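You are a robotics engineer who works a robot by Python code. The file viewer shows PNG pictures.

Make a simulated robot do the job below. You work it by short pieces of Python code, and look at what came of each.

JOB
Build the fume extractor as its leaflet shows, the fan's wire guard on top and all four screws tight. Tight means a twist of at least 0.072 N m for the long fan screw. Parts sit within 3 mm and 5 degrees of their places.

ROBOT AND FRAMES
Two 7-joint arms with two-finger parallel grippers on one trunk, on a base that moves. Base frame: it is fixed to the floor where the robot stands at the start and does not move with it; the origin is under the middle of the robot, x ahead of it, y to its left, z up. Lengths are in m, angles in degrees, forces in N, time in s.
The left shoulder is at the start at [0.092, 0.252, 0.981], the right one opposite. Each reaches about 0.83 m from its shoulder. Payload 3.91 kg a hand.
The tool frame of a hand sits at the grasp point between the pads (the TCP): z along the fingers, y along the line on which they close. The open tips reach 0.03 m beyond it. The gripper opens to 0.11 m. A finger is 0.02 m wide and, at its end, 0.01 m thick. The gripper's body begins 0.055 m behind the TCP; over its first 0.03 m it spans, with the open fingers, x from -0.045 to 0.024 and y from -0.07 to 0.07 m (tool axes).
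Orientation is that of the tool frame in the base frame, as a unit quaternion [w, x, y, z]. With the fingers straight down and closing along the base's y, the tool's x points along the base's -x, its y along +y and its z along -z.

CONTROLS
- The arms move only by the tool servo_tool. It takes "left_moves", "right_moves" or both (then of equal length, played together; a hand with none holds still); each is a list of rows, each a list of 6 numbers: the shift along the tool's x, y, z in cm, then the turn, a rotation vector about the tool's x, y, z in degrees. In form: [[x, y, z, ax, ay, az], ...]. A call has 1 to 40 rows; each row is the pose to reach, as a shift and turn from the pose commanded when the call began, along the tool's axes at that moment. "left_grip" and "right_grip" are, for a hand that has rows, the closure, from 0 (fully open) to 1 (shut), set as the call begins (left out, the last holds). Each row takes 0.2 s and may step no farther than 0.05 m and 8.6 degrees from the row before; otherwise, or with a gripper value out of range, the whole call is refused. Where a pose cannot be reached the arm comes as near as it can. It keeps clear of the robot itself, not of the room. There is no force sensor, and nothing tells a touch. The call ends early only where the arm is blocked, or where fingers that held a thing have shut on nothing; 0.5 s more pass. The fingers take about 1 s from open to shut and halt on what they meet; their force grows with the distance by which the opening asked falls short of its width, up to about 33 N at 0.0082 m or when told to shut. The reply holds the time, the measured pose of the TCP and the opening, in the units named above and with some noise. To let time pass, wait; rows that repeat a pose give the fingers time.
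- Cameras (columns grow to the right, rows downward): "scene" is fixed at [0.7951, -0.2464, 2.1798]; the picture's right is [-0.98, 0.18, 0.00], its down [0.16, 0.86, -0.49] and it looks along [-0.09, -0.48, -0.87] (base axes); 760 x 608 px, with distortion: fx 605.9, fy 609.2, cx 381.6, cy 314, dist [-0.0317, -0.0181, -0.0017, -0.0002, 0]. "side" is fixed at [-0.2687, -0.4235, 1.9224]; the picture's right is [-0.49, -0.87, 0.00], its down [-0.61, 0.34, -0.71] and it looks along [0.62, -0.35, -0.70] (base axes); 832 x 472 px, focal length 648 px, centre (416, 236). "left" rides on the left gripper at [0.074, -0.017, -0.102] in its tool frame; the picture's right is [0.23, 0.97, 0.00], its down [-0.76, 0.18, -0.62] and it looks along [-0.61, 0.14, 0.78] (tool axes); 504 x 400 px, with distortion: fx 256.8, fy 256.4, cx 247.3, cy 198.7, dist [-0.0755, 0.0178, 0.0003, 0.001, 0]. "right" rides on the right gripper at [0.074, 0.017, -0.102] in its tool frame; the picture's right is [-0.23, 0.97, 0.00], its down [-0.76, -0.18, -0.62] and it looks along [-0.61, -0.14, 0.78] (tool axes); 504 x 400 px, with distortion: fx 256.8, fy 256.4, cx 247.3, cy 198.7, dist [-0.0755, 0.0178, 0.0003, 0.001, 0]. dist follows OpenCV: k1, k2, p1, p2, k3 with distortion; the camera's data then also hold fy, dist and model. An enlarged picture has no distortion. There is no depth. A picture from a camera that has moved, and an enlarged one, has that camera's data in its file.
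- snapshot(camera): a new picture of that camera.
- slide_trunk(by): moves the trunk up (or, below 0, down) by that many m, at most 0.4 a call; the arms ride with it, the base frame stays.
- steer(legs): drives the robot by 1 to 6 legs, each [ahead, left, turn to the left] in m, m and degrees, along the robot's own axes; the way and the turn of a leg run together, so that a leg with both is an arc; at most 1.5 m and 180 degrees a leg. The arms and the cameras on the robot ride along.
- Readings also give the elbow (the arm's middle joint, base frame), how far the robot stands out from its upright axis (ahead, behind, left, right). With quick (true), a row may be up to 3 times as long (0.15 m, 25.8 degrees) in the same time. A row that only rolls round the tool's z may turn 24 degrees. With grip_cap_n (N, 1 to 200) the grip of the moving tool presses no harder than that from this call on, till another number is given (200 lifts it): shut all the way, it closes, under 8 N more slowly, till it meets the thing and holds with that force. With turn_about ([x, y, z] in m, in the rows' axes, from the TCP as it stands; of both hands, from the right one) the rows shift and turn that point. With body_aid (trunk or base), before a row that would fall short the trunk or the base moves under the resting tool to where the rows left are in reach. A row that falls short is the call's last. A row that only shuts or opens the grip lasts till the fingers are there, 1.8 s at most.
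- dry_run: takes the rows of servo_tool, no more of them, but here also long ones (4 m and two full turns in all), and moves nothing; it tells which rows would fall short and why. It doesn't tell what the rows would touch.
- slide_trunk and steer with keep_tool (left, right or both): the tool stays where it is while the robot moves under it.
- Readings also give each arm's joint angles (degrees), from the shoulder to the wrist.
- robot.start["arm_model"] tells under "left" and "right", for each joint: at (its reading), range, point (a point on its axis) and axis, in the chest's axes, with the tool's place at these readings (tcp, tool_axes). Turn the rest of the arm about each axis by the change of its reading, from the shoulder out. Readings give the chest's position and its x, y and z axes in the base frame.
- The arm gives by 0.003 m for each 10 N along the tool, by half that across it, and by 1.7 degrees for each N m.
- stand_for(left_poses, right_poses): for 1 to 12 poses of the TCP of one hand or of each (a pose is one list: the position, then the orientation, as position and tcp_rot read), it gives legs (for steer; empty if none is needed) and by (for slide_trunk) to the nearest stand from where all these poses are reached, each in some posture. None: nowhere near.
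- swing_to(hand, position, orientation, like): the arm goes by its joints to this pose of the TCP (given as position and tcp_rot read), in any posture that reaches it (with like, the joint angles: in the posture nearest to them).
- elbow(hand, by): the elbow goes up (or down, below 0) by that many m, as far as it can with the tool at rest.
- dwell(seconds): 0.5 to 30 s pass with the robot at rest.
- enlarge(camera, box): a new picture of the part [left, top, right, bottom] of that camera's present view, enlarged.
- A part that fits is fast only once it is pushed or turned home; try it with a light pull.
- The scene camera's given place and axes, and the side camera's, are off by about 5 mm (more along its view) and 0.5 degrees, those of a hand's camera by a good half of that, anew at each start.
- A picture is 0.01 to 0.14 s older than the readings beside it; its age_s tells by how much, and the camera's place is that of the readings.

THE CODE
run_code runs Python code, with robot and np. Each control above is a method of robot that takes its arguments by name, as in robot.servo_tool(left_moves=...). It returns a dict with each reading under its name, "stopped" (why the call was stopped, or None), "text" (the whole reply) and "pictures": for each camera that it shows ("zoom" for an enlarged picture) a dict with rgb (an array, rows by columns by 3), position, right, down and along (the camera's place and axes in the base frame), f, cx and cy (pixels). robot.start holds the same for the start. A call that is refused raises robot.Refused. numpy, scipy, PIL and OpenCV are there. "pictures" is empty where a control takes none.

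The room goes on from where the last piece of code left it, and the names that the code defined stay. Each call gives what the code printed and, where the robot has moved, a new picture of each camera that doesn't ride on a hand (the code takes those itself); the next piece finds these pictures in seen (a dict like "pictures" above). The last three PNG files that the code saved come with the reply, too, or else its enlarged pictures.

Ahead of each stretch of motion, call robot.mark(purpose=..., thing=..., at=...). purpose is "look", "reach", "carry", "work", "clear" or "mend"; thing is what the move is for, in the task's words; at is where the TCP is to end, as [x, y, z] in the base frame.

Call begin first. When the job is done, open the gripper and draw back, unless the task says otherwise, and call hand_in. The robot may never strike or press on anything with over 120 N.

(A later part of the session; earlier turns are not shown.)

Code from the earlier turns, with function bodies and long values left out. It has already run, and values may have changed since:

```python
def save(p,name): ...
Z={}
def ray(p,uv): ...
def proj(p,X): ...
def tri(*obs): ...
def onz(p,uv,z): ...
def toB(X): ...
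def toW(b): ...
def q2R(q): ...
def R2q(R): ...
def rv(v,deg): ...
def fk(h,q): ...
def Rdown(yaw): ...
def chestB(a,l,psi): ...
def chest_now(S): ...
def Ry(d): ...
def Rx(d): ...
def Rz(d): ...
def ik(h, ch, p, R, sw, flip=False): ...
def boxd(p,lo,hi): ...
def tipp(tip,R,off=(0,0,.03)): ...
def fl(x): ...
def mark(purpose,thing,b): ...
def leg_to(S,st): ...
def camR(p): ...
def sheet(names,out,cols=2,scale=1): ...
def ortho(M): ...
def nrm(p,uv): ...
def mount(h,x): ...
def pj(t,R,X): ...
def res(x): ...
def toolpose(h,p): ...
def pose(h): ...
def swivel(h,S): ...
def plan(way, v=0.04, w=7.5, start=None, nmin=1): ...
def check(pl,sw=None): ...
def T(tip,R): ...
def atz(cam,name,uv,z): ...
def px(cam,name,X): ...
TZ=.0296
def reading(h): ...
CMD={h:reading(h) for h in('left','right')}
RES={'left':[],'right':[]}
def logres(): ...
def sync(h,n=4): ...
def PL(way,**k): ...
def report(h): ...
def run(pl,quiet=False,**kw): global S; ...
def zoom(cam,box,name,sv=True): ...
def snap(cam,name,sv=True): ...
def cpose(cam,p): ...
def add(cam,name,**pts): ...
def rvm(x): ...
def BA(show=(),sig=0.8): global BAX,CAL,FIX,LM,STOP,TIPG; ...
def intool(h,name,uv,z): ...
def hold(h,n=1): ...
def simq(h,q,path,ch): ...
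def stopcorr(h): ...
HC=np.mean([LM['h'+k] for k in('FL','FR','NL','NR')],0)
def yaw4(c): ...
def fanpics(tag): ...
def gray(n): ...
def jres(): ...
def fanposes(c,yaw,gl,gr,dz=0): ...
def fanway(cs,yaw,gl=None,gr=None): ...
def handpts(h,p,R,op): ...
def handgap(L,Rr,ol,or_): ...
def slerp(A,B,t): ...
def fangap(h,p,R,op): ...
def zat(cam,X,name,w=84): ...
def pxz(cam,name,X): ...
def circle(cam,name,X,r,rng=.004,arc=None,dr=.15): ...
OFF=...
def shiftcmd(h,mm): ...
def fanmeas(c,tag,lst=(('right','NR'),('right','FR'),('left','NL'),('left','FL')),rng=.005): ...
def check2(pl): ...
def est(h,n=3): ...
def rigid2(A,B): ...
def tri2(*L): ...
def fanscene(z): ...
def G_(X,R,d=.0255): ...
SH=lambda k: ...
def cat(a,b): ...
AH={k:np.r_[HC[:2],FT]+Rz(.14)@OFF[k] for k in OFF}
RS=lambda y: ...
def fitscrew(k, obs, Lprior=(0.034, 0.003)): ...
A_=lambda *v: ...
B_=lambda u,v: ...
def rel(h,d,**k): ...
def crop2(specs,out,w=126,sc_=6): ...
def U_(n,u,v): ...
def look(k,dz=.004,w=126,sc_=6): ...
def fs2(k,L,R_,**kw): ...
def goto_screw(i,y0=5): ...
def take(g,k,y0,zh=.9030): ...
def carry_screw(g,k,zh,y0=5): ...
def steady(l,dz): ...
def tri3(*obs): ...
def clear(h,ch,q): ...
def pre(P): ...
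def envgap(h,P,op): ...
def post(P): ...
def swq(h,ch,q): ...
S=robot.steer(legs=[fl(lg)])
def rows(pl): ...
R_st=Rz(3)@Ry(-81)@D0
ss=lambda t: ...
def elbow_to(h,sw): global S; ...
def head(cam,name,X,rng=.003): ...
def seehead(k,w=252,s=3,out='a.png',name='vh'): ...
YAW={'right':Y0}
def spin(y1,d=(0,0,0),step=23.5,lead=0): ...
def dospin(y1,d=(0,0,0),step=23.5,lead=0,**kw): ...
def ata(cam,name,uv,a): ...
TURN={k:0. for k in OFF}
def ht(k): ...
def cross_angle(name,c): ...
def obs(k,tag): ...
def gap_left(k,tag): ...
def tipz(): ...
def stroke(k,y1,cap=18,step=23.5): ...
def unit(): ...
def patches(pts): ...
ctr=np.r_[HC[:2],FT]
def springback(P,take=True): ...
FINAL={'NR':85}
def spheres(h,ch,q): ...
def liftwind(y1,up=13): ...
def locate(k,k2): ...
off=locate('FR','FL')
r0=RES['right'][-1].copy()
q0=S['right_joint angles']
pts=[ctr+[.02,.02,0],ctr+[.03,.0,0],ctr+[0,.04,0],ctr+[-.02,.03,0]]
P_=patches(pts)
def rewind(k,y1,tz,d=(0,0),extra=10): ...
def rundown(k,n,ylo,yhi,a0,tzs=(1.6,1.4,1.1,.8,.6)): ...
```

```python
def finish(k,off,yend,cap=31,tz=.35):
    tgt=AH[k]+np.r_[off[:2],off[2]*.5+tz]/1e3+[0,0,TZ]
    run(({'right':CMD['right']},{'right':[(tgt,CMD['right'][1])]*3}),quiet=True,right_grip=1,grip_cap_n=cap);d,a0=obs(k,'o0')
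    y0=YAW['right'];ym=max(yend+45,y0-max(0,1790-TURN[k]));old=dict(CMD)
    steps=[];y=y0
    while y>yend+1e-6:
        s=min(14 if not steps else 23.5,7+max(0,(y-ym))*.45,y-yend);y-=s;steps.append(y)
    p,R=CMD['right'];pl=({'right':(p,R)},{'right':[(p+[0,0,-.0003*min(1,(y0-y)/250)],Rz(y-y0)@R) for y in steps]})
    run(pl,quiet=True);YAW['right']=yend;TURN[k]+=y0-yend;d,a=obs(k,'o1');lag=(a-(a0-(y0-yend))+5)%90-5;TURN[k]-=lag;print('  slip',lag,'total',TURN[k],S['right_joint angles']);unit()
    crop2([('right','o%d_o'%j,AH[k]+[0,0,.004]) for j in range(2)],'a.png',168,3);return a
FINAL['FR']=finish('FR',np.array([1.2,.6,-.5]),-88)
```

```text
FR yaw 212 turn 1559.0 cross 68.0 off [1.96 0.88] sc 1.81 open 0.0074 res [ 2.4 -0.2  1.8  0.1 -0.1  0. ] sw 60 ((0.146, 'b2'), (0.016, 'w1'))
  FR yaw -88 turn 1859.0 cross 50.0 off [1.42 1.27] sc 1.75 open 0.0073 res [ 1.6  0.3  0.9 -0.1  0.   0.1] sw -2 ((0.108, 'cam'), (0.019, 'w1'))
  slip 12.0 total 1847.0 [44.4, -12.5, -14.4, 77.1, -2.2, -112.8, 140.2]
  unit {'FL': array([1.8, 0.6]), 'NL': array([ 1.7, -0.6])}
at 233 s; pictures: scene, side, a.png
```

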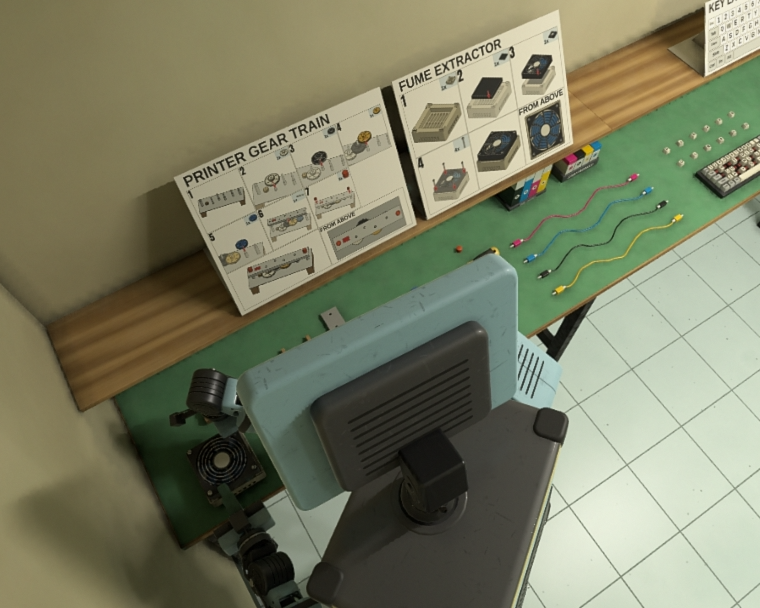

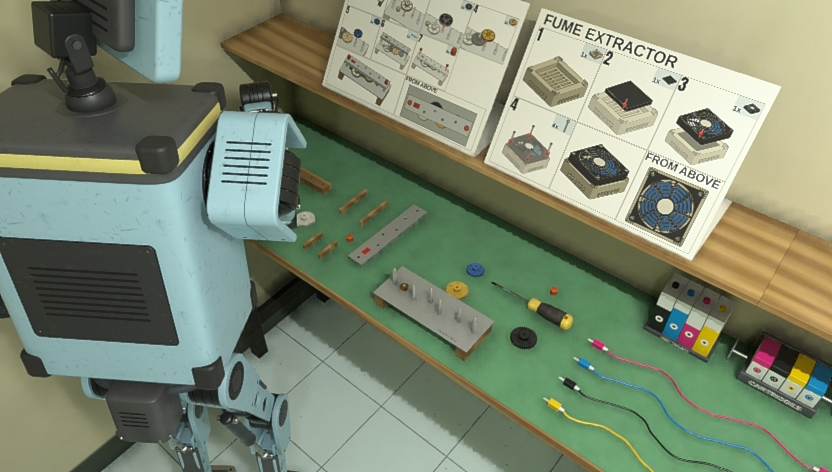

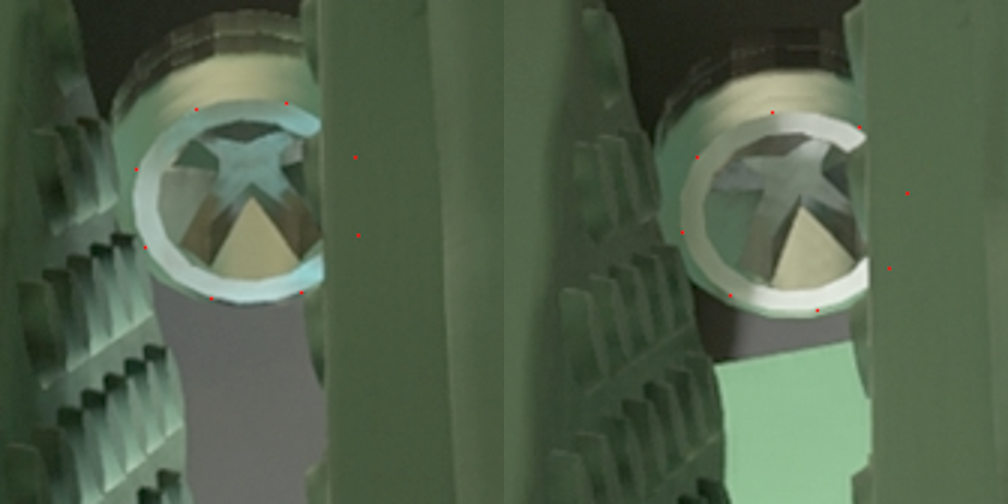

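```python
dospin(-102,step=7,quiet=True);d,a=obs('FR','o2');print('followed by',FINAL['FR']-a);fol=FINAL['FR']-a;FINAL['FR']=a
if fol<6:
    mark('clear','long fan screw',CMD['right'][0]+[0,0,.012]);run(hold('right'),quiet=True,right_grip=1-.020/.11)
    for k in AH:AH[k]=AH[k]+[.0016,.0006 if k[0]=='F' else -.0005,0]
    a_=rel('right',[0,0,11.5-tipz()],v=.008);old=dict(CMD);CMD['right']=a_[1]['right'][-1];b_=spin(150);CMD['right']=b_[1]['right'][-1]
    c_=PL({'right':[(AH['FL']+[0,0,.0108+TZ],Rz(225-150)@CMD['right'][1])]},v=.025,w=8);CMD.update(old);pl=cat(cat(a_,b_),c_)
    if check2(pl)>.010:
        mark('reach','long fan screw',AH['FL']+[0,0,.002+TZ]);run(pl);YAW['right']=225;d,aFL=obs('FL','o0');snap('right','R');crop2([('right','o0_o',AH['FL']+[0,0,.008])],'a.png',189,3)
```

```text
FR yaw -102 turn 1847.0 cross 49.0 off [1.57 1.06] sc 1.96 open 0.0072 res [ 2.9  0.3  1.3  0.1 -0.   0. ] sw -3 ((0.114, 'cam'), (0.02, 'w1'))
followed by 1.0
right 26 rows wall (0.041, 'cam') shelf (0.016, 'w1') end q [  79.   -5.  -74.   42.   62.  -86. -145.] margin [ 91.  10.  73.  40. 102.   0.  18.]
every row is in reach
right cmd [ 0.1594 -0.1092  0.9057] open 0.0204 q [78.4, -5.3, -72.2, 42.5, 60.5, -86.1, -145.6] sw 64 ((0.042, 'cam'), (0.014, 'w1'))
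   read-cmd [ 1.96 -0.38  1.73  0.07 -0.32  0.22]
  FL yaw 225 turn 0.0 cross 27.0 off [-1.1  0.4] sc 2.24 open 0.0204 res [ 2.  -0.4  1.7  0.1 -0.3  0.2] sw 64 ((0.042, 'cam'), (0.014, 'w1'))
at 240 s; pictures: scene, side, R.png, a.png
```

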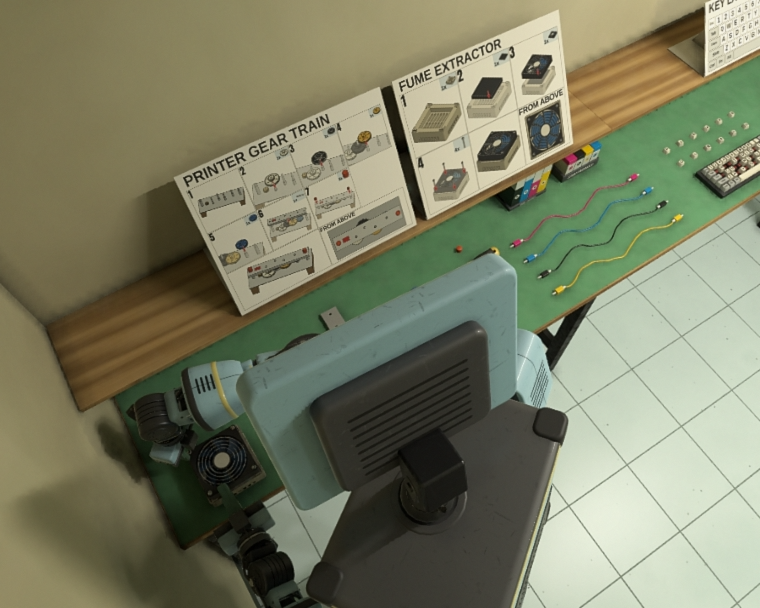

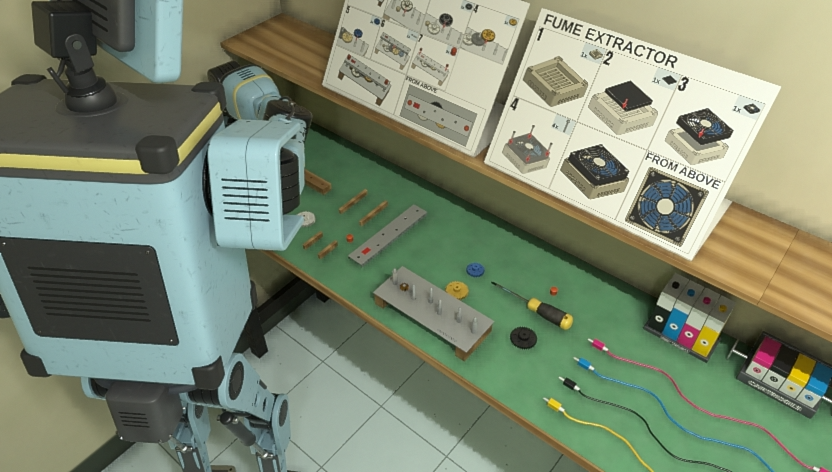

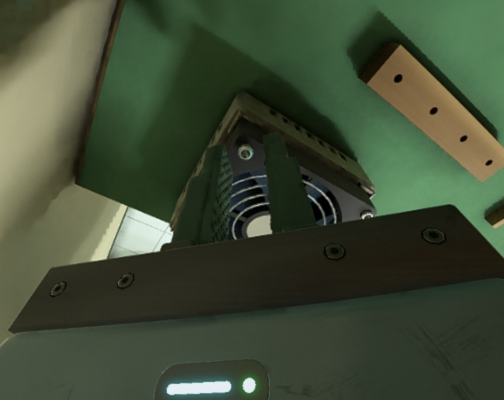

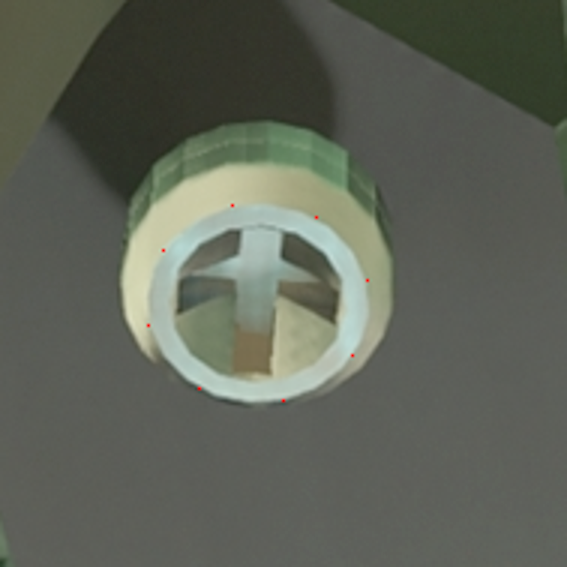

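```python
AH['FL']=AH['FL']+[-.0014,.0002,0]
run(PL({'right':[(AH['FL']+[0,0,.002+TZ],CMD['right'][1])]},v=.004),quiet=True);d,aFL=obs('FL','o0')
mark('work','long fan screw',CMD['right'][0]);aFL=rundown('FL',6,-40,232,aFL,(1.6,1.4,1.1,.8,.5,.2));print(TURN,tipz(),(CMD['right'][0]-AH['FL'])*1000);unit()
```

```text
FL yaw 225 turn 0.0 cross 28.0 off [0.4 0.7] sc 2.30 open 0.0204 res [ 2.2 -0.5  2.1  0.1 -0.3 -0.1] sw 64 ((0.043, 'cam'), (0.017, 'w1'))
  grip 0.0079 -> 0.0078 res [ 1.72 -0.55  1.54 -0.25  0.05 -0.15]
  rewind to 232 predicted sw 65
  FL yaw 232 turn 265.0 cross 33.0 off [ 0.61 -0.29] sc 2.40 open 0.02 res [1.6 0.7 1.3 0.2 0.  0.2] sw 66 ((0.031, 'cam'), (0.018, 'w1'))
  lag 0.0
  grip 0.0079 -> 0.0079 res [ 2.47 -0.82  1.21 -0.11 -0.03 -0.15]
  rewind to 232 predicted sw 67
  FL yaw 232 turn 537.0 cross 32.0 off [ 0.52 -0.95] sc 2.49 open 0.02 res [ 1.7  1.3  1.   0.2 -0.1  0.3] sw 65 ((0.029, 'cam'), (0.019, 'w1'))
  lag 1.0
  grip 0.008 -> 0.0078 res [ 1.84 -0.07  0.72 -0.17  0.19  0.01]
  rewind to 232 predicted sw 67
  FL yaw 232 turn 808.0 cross 32.0 off [-0.35  0.43] sc 2.46 open 0.0198 res [ 2.   0.1  1.1  0.  -0.2  0.2] sw 64 ((0.033, 'cam'), (0.017, 'w1'))
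  lag 2.0
  grip 0.0085 -> 0.0079 res [ 1.31 -0.4   0.63  0.11  0.03 -0.15]
  rewind to 232 predicted sw 66
  FL yaw 232 turn 1078.0 cross 31.0 off [ 0.55 -0.41] sc 2.51 open 0.0199 res [ 1.3  0.5  0.1 -0.1 -0.1  0.1] sw 66 ((0.033, 'cam'), (0.018, 'w1'))
  lag 1.0
  grip 0.0077 -> 0.0081 res [ 1.56  0.53  0.69 -0.03  0.11 -0.15]
  rewind to 232 predicted sw 67
  FL yaw 232 turn 1349.0 cross 29.0 off [ 0.94 -0.38] sc 2.53 open 0.0201 res [ 1.8  1.   1.1  0.1 -0.2  0.2] sw 65 ((0.032, 'cam'), (0.018, 'w1'))
  lag 0.0
  grip 0.0078 -> 0.0074 res [ 1.63 -0.28  1.09 -0.06  0.22 -0.15]
  rewind to 232 predicted sw 66
  FL yaw 232 turn 1621.0 cross 27.0 off [ 0.19 -0.47] sc 2.52 open 0.0206 res [ 2.5  1.   1.1  0.2 -0.1 -0. ] sw 65 ((0.032, 'cam'), (0.018, 'w1'))
  lag 0.0
{'FL': 1621.0, 'FR': 1847.0, 'NL': 0.0, 'NR': 1853} 0.19999999999997797 [ 0.2825 -0.31   29.8   ]
  unit {'FL': array([ 1.9, -0.1]), 'NL': array([ 0.4, -0. ])}
at 287 s; pictures: scene, side, a.png
```

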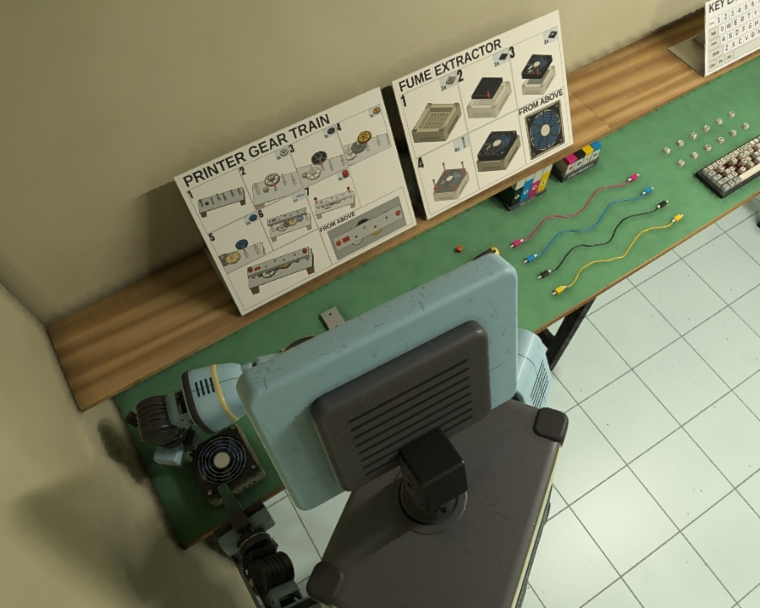

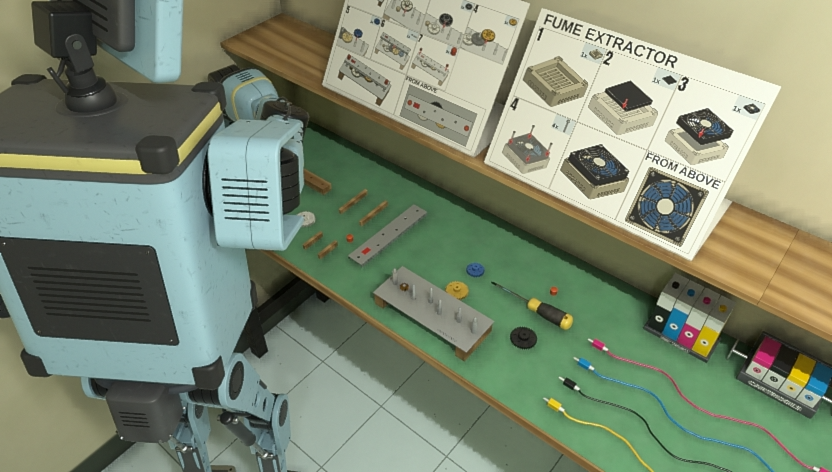

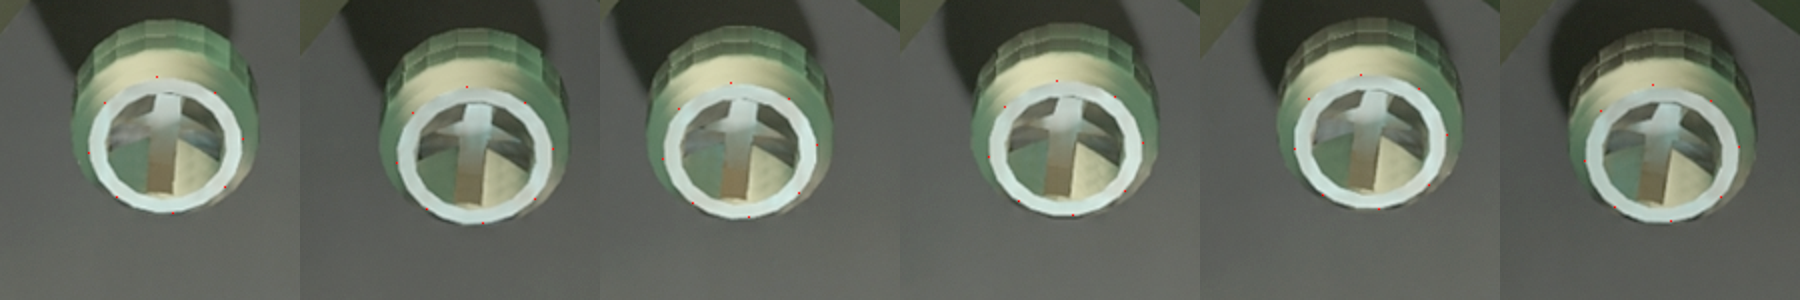

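```python
import inspect
print(YAW, TURN, FINAL, AH, tipz())
```

```text
{'right': 232} {'FL': 1621.0, 'FR': 1847.0, 'NL': 0.0, 'NR': 1853} {'NR': 85, 'FR': 49.0} {'FL': array([ 0.158 , -0.109 ,  0.8653]), 'FR': array([ 0.1597, -0.2142,  0.8653]), 'NL': array([ 0.0544, -0.1106,  0.8653]), 'NR': array([ 0.0547, -0.2156,  0.8653])} 0.19999999999997797
at 287 s; pictures: none, as the robot has not moved
```

```python
mark('work','far left fan screw',AH['FL']+[0,0,TZ])
FINAL['FL']=finish('FL',np.array([.3,-.3,0]),-30,tz=.2)
print(S['right_opening'],S['time'] if 'time' in S else '')
```

```text
FL yaw 232 turn 1621.0 cross 27.0 off [ 0.7  -0.17] sc 1.93 open 0.0074 res [ 2.4  0.5  1.8  0.2 -0.1 -0.2] sw 65 ((0.033, 'cam'), (0.017, 'w1'))
  FL yaw -30 turn 1883.0 cross 79.0 off [-1.34  1.  ] sc 1.80 open 0.0075 res [ 2.3 -1.   1.8 -0.2  0.2 -0. ] sw 34 ((0.029, 'cam'), (0.017, 'w1'))
  slip 44.0 total 1839.0 [69.6, -11.3, -45.7, 40.0, 32.8, -92.7, 101.3]
  unit {'FL': array([-4.1,  4.1]), 'NL': array([0.4, 0. ])}
0.0075
at 293 s; pictures: scene, side, a.png
```

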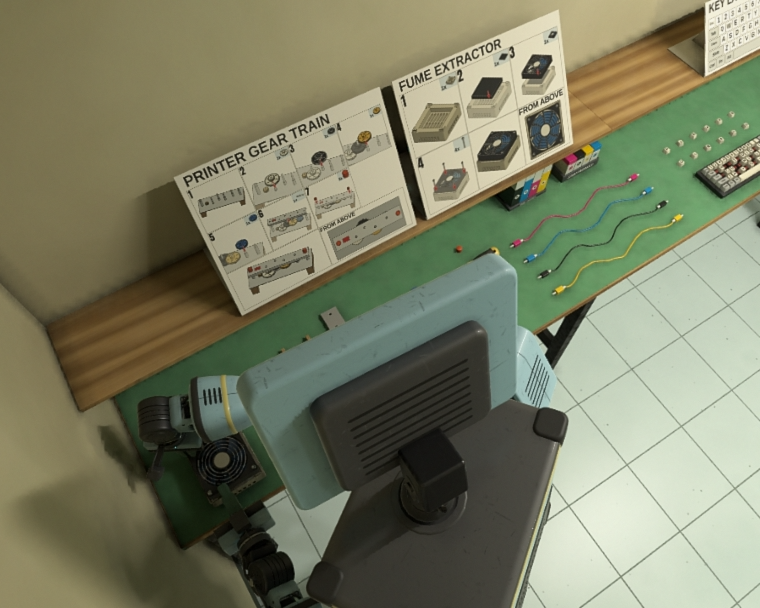

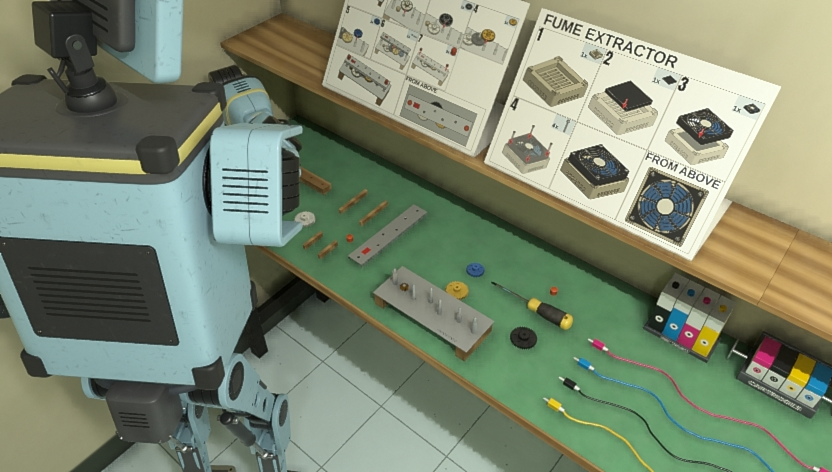

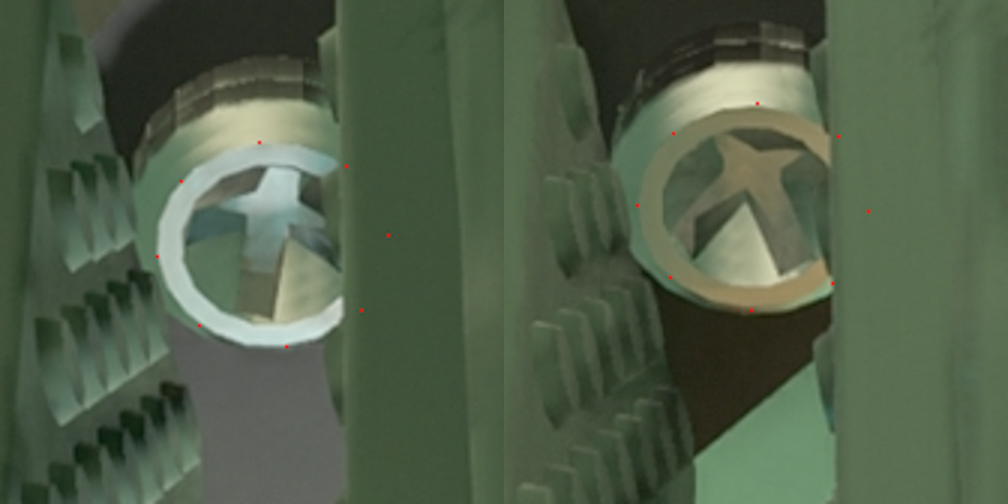

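```python
print(CMD['left'][0],steady(-.139,-.0035)[0],HC,R_st.round(3),S['left_joint angles'],RES['left'][-1])
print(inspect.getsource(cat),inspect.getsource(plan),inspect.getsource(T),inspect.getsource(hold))
p,R=CMD['right']
NLc=AH['NL']+[-.0014,0,0]
for l in (-.165,-.175,-.18,-.185,-.19):
    L=steady(l,-.0035)
    g=[(handgap(L,(NLc+[0,0,TZ+.0003],Rz(y-YAW['right'])@R),0,.02),y) for y in range(-40,240,10)]
    print(l,min(g),[round(x[0][0]*1000) for x in g])
```

```text
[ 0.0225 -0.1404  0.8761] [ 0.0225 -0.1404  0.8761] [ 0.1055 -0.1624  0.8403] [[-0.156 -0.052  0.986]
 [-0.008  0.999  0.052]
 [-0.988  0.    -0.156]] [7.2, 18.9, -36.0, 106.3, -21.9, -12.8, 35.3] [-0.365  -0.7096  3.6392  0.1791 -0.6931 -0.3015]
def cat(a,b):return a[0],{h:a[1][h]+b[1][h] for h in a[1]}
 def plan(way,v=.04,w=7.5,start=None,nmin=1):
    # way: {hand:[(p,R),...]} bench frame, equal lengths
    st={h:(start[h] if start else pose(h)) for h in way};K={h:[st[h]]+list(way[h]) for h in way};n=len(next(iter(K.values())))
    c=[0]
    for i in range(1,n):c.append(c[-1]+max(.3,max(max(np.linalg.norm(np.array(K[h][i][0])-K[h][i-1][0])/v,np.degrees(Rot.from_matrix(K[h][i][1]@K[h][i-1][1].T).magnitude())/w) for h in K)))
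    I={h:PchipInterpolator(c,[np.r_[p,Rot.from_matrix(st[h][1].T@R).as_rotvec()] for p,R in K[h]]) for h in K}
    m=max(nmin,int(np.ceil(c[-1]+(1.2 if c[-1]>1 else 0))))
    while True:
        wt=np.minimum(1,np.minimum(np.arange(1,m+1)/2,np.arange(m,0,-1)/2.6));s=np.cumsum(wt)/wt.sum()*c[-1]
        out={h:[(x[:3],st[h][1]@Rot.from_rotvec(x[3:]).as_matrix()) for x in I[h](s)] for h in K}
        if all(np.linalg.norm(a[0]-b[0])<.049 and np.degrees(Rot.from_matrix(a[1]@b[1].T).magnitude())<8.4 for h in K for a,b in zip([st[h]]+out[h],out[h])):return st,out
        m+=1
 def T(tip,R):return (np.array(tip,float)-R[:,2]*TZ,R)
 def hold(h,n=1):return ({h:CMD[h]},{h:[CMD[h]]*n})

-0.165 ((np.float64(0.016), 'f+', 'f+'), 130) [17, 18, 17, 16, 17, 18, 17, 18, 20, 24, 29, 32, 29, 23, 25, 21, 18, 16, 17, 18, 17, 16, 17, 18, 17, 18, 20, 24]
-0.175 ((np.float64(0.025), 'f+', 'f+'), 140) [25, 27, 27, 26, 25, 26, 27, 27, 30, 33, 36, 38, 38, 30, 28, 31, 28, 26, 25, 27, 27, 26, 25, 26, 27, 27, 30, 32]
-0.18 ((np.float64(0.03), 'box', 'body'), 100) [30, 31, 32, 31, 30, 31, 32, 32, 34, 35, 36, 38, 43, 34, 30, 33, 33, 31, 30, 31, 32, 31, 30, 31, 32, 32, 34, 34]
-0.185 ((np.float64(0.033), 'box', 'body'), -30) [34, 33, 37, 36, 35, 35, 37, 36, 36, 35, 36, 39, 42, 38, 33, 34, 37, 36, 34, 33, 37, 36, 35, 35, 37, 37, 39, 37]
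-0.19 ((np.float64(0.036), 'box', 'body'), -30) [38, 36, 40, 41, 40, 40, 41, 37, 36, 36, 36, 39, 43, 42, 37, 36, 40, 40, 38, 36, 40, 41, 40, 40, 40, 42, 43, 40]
at 293 s; pictures: none, as the robot has not moved
```

```python
old=dict(CMD);oy=YAW['right']
a=rel('right',[0,0,11.5-tipz()],v=.008);CMD['right']=a[1]['right'][-1]
b=spin(160);CMD['right']=b[1]['right'][-1]
c=PL({'right':[(NLc+[0,0,TZ+.0115],Rz(228-160)@CMD['right'][1])]},v=.02)
CMD.update(old)
plR=cat(cat(a,b),c)
plL=PL({'left':[steady(-.139,.005),steady(-.162,.008),steady(-.185,.005),steady(-.185,-.0035)]},v=.006)
print(len(a[1]['right']),len(b[1]['right']),len(c[1]['right']),len(plL[1]['left']))
n=len(plR[1]['right']);Lr=plL[1]['left']+[plL[1]['left'][-1]]*(n-len(plL[1]['left']))
pl=({'left':CMD['left'],'right':CMD['right']},{'left':Lr,'right':plR[1]['right']})
print(check2(pl))
print([handgap(L,R_,0,.02)[0] for L,R_ in zip(Lr,plR[1]['right'])])
# spin at NL
ch=chest_now(S);qs=simq('right',S['right_joint angles'],plR[1]['right'],ch)
CMD['right']=(NLc+[0,0,TZ+.002],plR[1]['right'][-1][1]);YAW['right']=228
s=spin(-40);q2=simq('right',qs[-1],s[1]['right'],ch)
for q in q2:print(np.round(q),clear('right',ch,q))
CMD.update(old);YAW['right']=oy
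```

```text
3 9 11 12
left 23 rows wall (0.063, 'el') shelf (0.301, 'box') end q [  4.  13. -37. 107. -27. -14.  33.] margin [ 70.  36. 109.  35. 137.  99. 137.]
right 23 rows wall (0.028, 'cam') shelf (0.017, 'w1') end q [  75.   -4.  -79.   64.   62.  -90. -128.] margin [ 93.  12.  68.  39. 102.  21.  44.]
every row is in reach
0.017
[np.float64(0.084), np.float64(0.084), np.float64(0.084), np.float64(0.089), np.float64(0.096), np.float64(0.09), np.float64(0.097), np.float64(0.091), np.float64(0.088), np.float64(0.093), np.float64(0.094), np.float64(0.099), np.float64(0.095), np.float64(0.087), np.float64(0.079), np.float64(0.072), np.float64(0.066), np.float64(0.059), np.float64(0.054), np.float64(0.05), np.float64(0.046), np.float64(0.045), np.float64(0.042)]
[  74.   -4.  -77.   63.   60.  -90. -116.] ((0.043, 'b2'), (0.093, 'el'))
[ 72.  -4. -75.  63.  57. -91. -94.] ((0.037, 'b2'), (0.097, 'el'))
[ 70.  -5. -72.  63.  54. -93. -73.] ((0.036, 'b2'), (0.103, 'el'))
[ 69.  -6. -69.  63.  51. -95. -52.] ((0.042, 'b2'), (0.108, 'f2'))
[ 67.  -6. -66.  63.  47. -96. -32.] ((0.048, 'box'), (0.111, 'f1'))
[ 65.  -7. -62.  63.  44. -98. -11.] ((0.04, 'box'), (0.115, 'f1'))
[ 63.  -8. -59.  63.  39. -99.   9.] ((0.039, 'box'), (0.119, 'f1'))
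[  61.  -10.  -55.   63.   35. -101.   29.] ((0.046, 'box'), (0.123, 'w1'))
[  59.  -11.  -51.   63.   30. -102.   49.] ((0.045, 'b1'), (0.123, 'w1'))
[  57.  -13.  -47.   63.   26. -104.   68.] ((0.037, 'b1'), (0.123, 'w1'))
[  55.  -15.  -43.   63.   20. -105.   88.] ((0.036, 'b1'), (0.123, 'w1'))
[  53.  -17.  -38.   63.   15. -106.  107.] ((0.031, 'cam'), (0.123, 'w1'))
[  52.  -18.  -36.   63.   12. -106.  116.] ((0.02, 'cam'), (0.123, 'w1'))
at 293 s; pictures: scene, side
```

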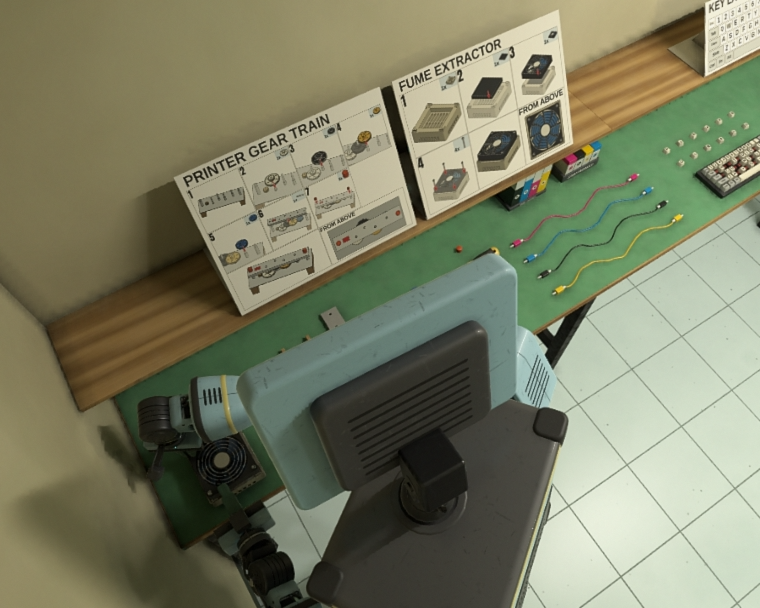

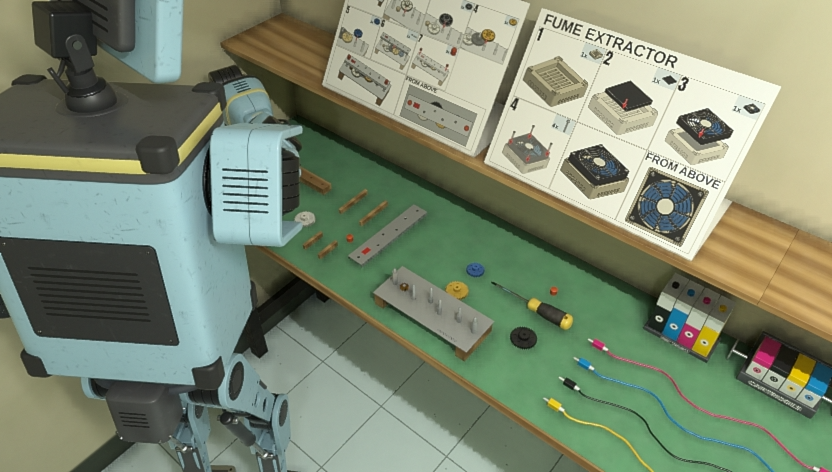

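```python
mark('reach','near left fan screw',NLc+[0,0,TZ+.002])
run(hold('right'),quiet=True,right_grip=1-.020/.11)
ok=run(pl);YAW['right']=228
print(np.round(RES['left'][-1],1),np.round(RES['right'][-1],1))
d,a=obs('NL','o0')
x=gap_left('NL','gl')
snap('right','b.png')
crop2([('right','o0_o',AH['NL']+[0,0,ht('NL')]),x],'a.png',168,3)
```

```text
left cmd [ 0.0225 -0.1864  0.8761] open 0.0 q [3.2, 12.9, -36.9, 107.1, -26.7, -13.9, 32.6] sw 9 ((0.11, 'el'), (0.307, 'box'))
   read-cmd [ 0.08 -0.74  4.02  0.15 -0.63 -0.12]
right cmd [ 0.053  -0.1106  0.9064] open 0.0201 q [75.4, -3.4, -79.0, 64.5, 61.7, -89.9, -128.4] sw 66 ((0.039, 'cam'), (0.087, 'el'))
   read-cmd [ 1.63 -0.72  0.46 -0.08 -0.35  0.12]
[ 0.1 -0.7  4.   0.1 -0.6 -0.1] [ 1.6 -0.7  0.5 -0.1 -0.4  0.1]
  NL yaw 228 turn 0.0 cross 32.0 off [-0.89  0.46] sc 2.29 open 0.0201 res [ 1.6 -0.7  0.5 -0.1 -0.4  0.1] sw 66 ((0.039, 'cam'), (0.087, 'el'))
at 298 s; pictures: scene, side, b.png.png, a.png
```

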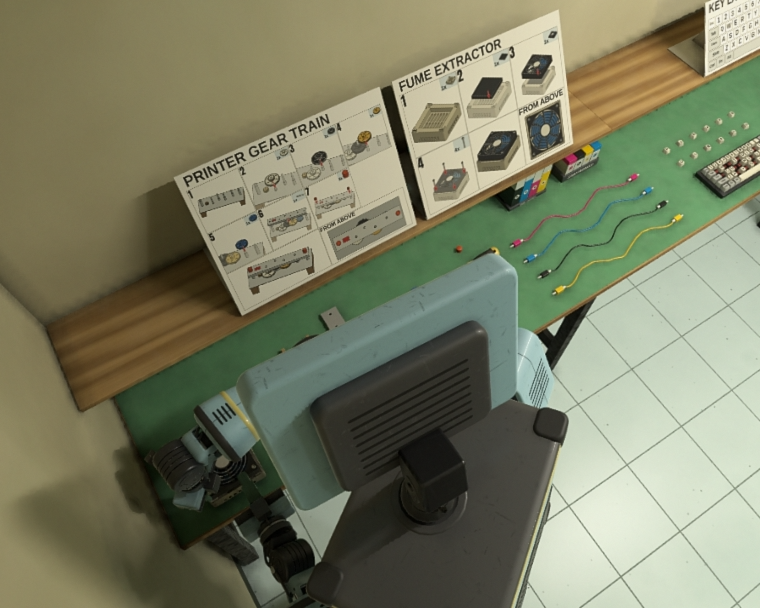

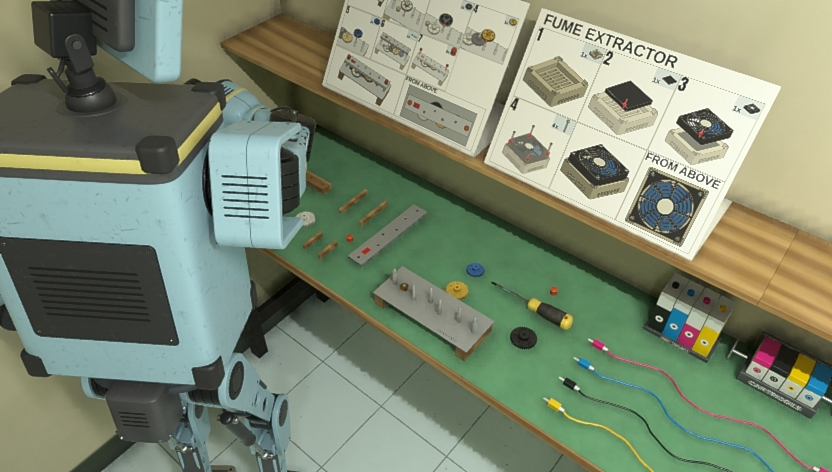

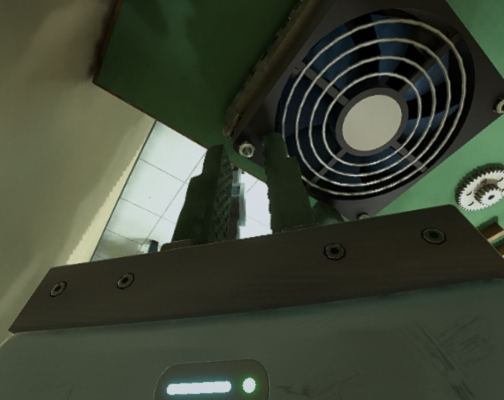

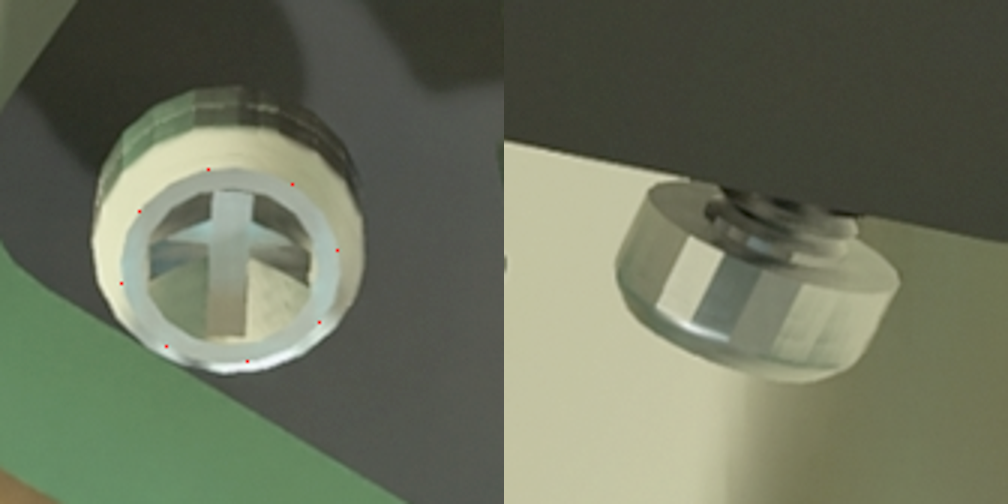

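```python
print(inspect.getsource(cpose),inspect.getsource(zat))
AH_NL_read=AH['NL'].copy();AH['NL']=AH['NL']+[-.0013,.0004,0]
pl=PL({'right':[(AH['NL']+[0,0,TZ+.002],Rz(4)@CMD['right'][1])]},v=.006)
run(pl);YAW['right']=232
d,a=obs('NL','o0')
if np.abs(d[:2]).max()<2:
    mark('work','near left fan screw',AH['NL']+[0,0,TZ+.001])
    a=rundown('NL',3,-40,232,a,(1.6,1.4,1.1))
print(a,TURN)
```

```text
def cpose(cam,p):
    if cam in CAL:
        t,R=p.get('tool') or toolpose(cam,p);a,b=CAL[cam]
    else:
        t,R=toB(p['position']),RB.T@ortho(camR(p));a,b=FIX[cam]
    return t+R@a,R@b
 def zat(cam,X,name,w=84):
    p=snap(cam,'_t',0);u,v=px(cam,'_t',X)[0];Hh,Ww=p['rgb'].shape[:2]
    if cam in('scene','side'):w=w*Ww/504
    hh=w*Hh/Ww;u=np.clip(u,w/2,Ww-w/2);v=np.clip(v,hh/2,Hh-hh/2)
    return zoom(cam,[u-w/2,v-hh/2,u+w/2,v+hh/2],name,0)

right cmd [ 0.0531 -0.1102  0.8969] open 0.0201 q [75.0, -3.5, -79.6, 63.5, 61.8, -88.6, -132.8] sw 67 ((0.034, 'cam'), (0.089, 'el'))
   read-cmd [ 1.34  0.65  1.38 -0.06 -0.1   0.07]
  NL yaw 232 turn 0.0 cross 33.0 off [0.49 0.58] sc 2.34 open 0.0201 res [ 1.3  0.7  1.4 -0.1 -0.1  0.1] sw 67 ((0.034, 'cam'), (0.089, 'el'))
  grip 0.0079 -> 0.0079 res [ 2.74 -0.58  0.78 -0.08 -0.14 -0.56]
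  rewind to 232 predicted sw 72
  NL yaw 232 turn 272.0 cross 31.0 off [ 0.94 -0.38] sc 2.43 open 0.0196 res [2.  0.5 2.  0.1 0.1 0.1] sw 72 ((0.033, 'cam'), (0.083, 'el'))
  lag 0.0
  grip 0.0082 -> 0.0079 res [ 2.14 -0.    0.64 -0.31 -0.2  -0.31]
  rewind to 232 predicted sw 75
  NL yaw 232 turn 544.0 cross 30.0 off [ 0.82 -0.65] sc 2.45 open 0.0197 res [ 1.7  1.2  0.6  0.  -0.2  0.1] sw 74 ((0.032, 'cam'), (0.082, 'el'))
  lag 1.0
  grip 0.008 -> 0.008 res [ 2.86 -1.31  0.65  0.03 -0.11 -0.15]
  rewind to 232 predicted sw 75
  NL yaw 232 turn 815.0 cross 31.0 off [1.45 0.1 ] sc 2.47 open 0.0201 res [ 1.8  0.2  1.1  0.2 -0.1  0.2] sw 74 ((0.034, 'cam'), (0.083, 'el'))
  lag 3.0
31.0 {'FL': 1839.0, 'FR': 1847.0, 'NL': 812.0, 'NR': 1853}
at 322 s; pictures: scene, side, a.png
```

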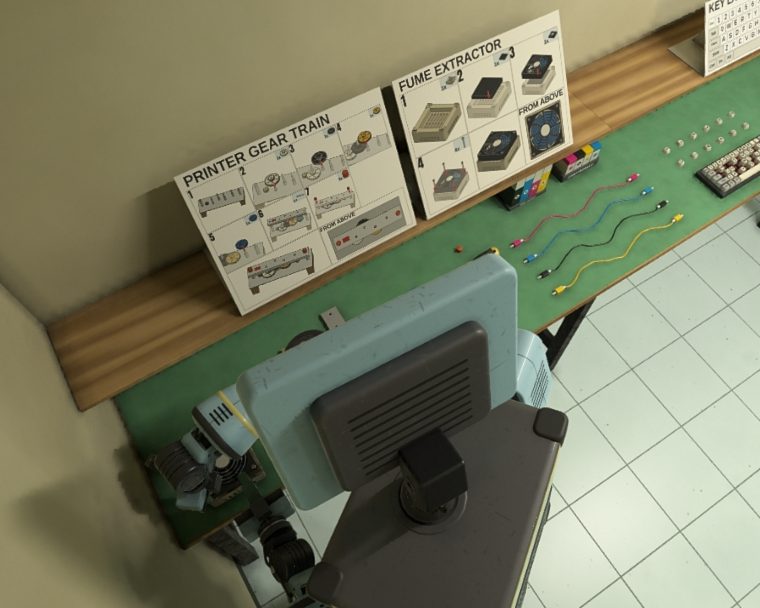

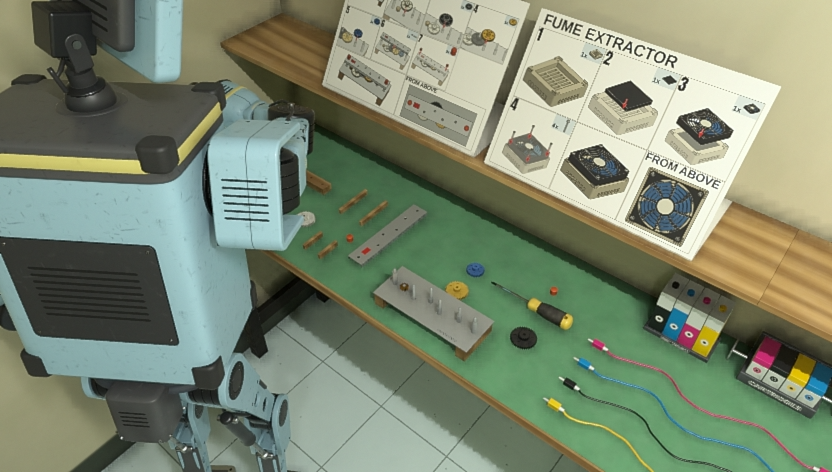

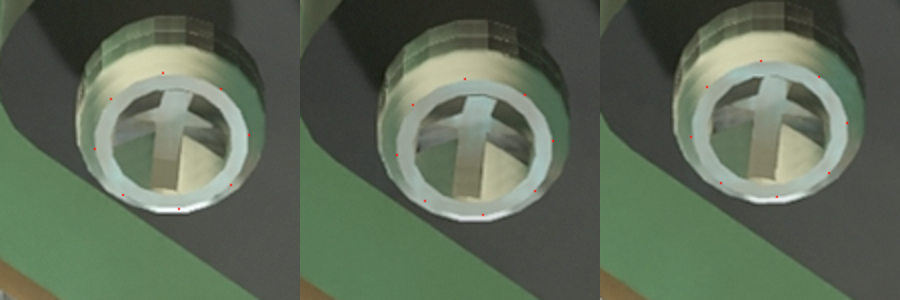

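```python
x2=gap_left('NL','gl2')
crop2([('left','gl',AH['NL']+[0,0,.002]),('left','gl2',AH['NL']+[0,0,.002])],'a.png',168,3)
print((CMD['right'][0]-AH['NL'])*1000)
```

```text
[ 0.44   -0.2575 30.7   ]
at 322 s; pictures: a.png
```

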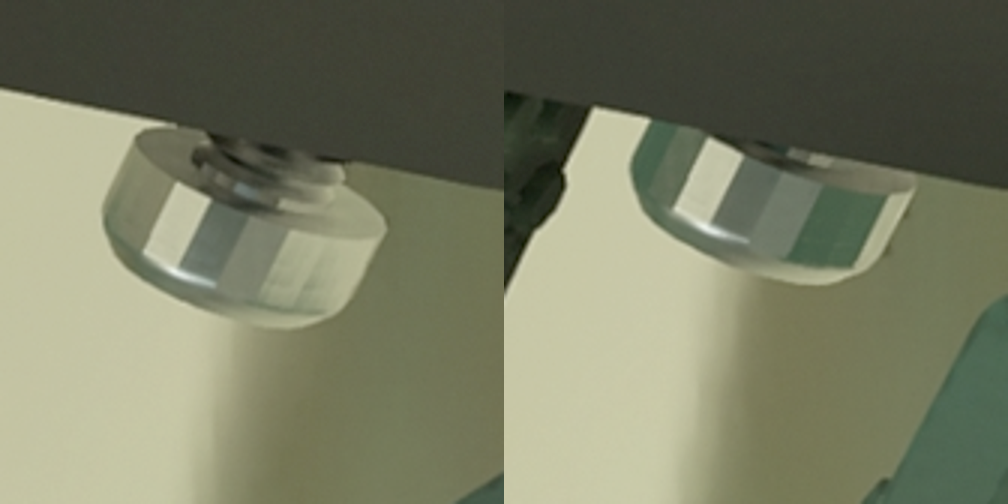

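```python
mark('work','near left fan screw',AH['NL']+[0,0,TZ])
a=rundown('NL',3,-40,232,a,(.8,.5,.2))
print(a,TURN,(CMD['right'][0]-AH['NL'])*1000)
x2=gap_left('NL','gl3')
crop2([('left','gl2',AH['NL']+[0,0,.002]),('left','gl3',AH['NL']+[0,0,.002])],'c.png',168,3)
```

```text
grip 0.0081 -> 0.0081 res [ 1.61  0.61  0.65 -0.17 -0.28 -0.4 ]
  rewind to 232 predicted sw 75
  NL yaw 232 turn 1084.0 cross 30.0 off [0.91 0.28] sc 2.47 open 0.02 res [ 1.1 -0.6 -0.   0.  -0.2  0.2] sw 74 ((0.033, 'cam'), (0.083, 'el'))
  lag 1.0
  grip 0.008 -> 0.0078 res [ 2.78 -0.95  0.63 -0.19 -0.17 -0.24]
  rewind to 232 predicted sw 75
  NL yaw 232 turn 1355.0 cross 28.0 off [ 0.97 -0.71] sc 2.44 open 0.0199 res [ 2.4  0.1  0.7  0.3 -0.2  0.3] sw 76 ((0.033, 'cam'), (0.083, 'el'))
  lag 0.0
  grip 0.0079 -> 0.0079 res [ 2.71 -0.41  0.47 -0.11 -0.03 -0.24]
  rewind to 232 predicted sw 76
  NL yaw 232 turn 1627.0 cross 27.0 off [ 1.69 -0.14] sc 2.46 open 0.0199 res [ 2.4  0.8  0.7 -0.1 -0.1  0.3] sw 75 ((0.032, 'cam'), (0.084, 'el'))
  lag 1.0
27.0 {'FL': 1839.0, 'FR': 1847.0, 'NL': 1626.0, 'NR': 1853} [ 0.91  -0.365 29.8  ]
at 345 s; pictures: scene, side, a.png, c.png
```

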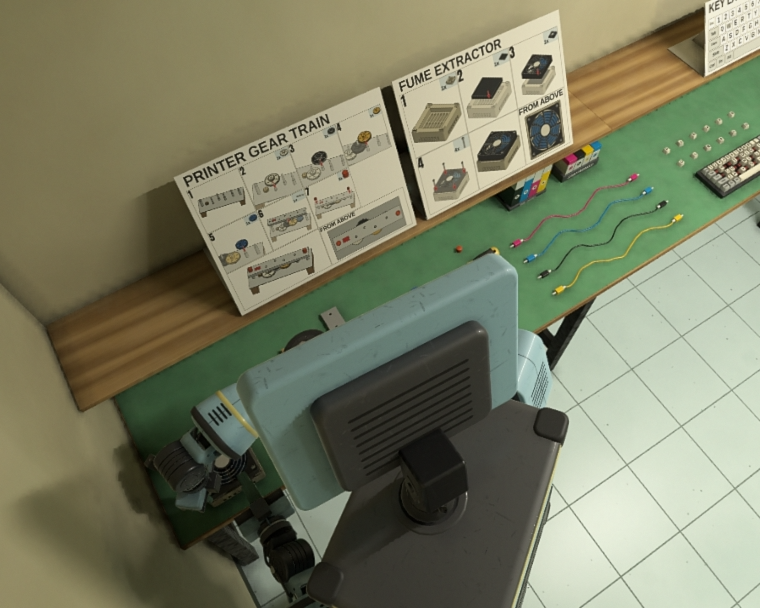

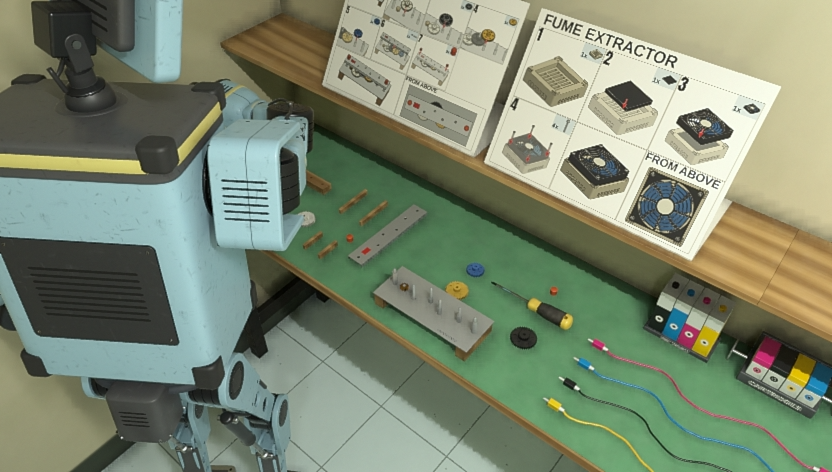

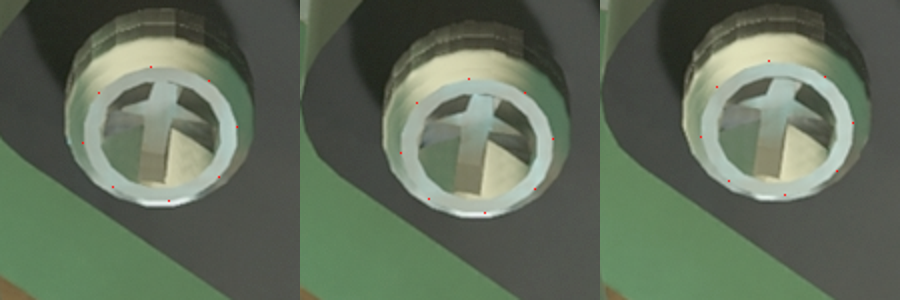

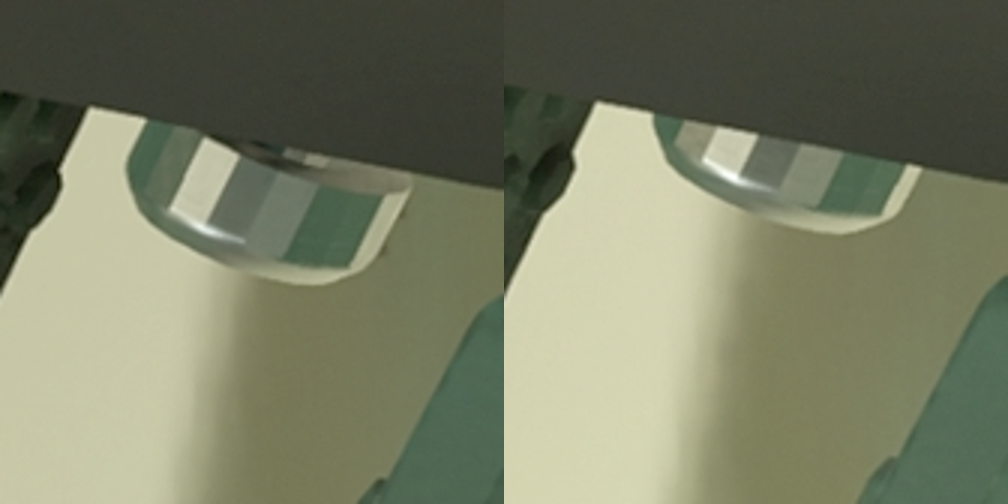

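```python
mark('work','near left fan screw',AH['NL']+[0,0,TZ])
FINAL['NL']=finish('NL',np.array([.9,-.35,0]),-25,tz=.2)
print(S['right_opening'],np.round(RES['left'][-1],1))
x2=gap_left('NL','gl4');gap_left('NR','gr4')
crop2([('left','gl3',AH['NL']+[0,0,.002]),('left','gl4',AH['NL']+[0,0,.002]),('left','gr4',AH['NR']+[0,0,.002])],'c.png',168,2)
```

```text
NL yaw 232 turn 1626.0 cross 28.0 off [1.6  0.34] sc 1.91 open 0.0072 res [ 2.1  0.4  1.1  0.1 -0.1  0.3] sw 75 ((0.033, 'cam'), (0.083, 'el'))
  NL yaw -25 turn 1883.0 cross 63.0 off [-0.5   0.52] sc 2.07 open 0.0077 res [ 2.4  0.   1.4  0.2 -0.2  0.4] sw 37 ((0.035, 'cam'), (0.122, 'w1'))
  slip 22.0 total 1861.0 [61.0, -9.3, -55.3, 63.4, 35.5, -100.4, 113.0]
  unit {'FL': array([ 3.8, -3.6]), 'NL': array([-3.2,  4. ])}
0.0077 [ 0.1 -0.7  4.   0.2 -0.5 -0. ]
at 351 s; pictures: scene, side, a.png, c.png
```

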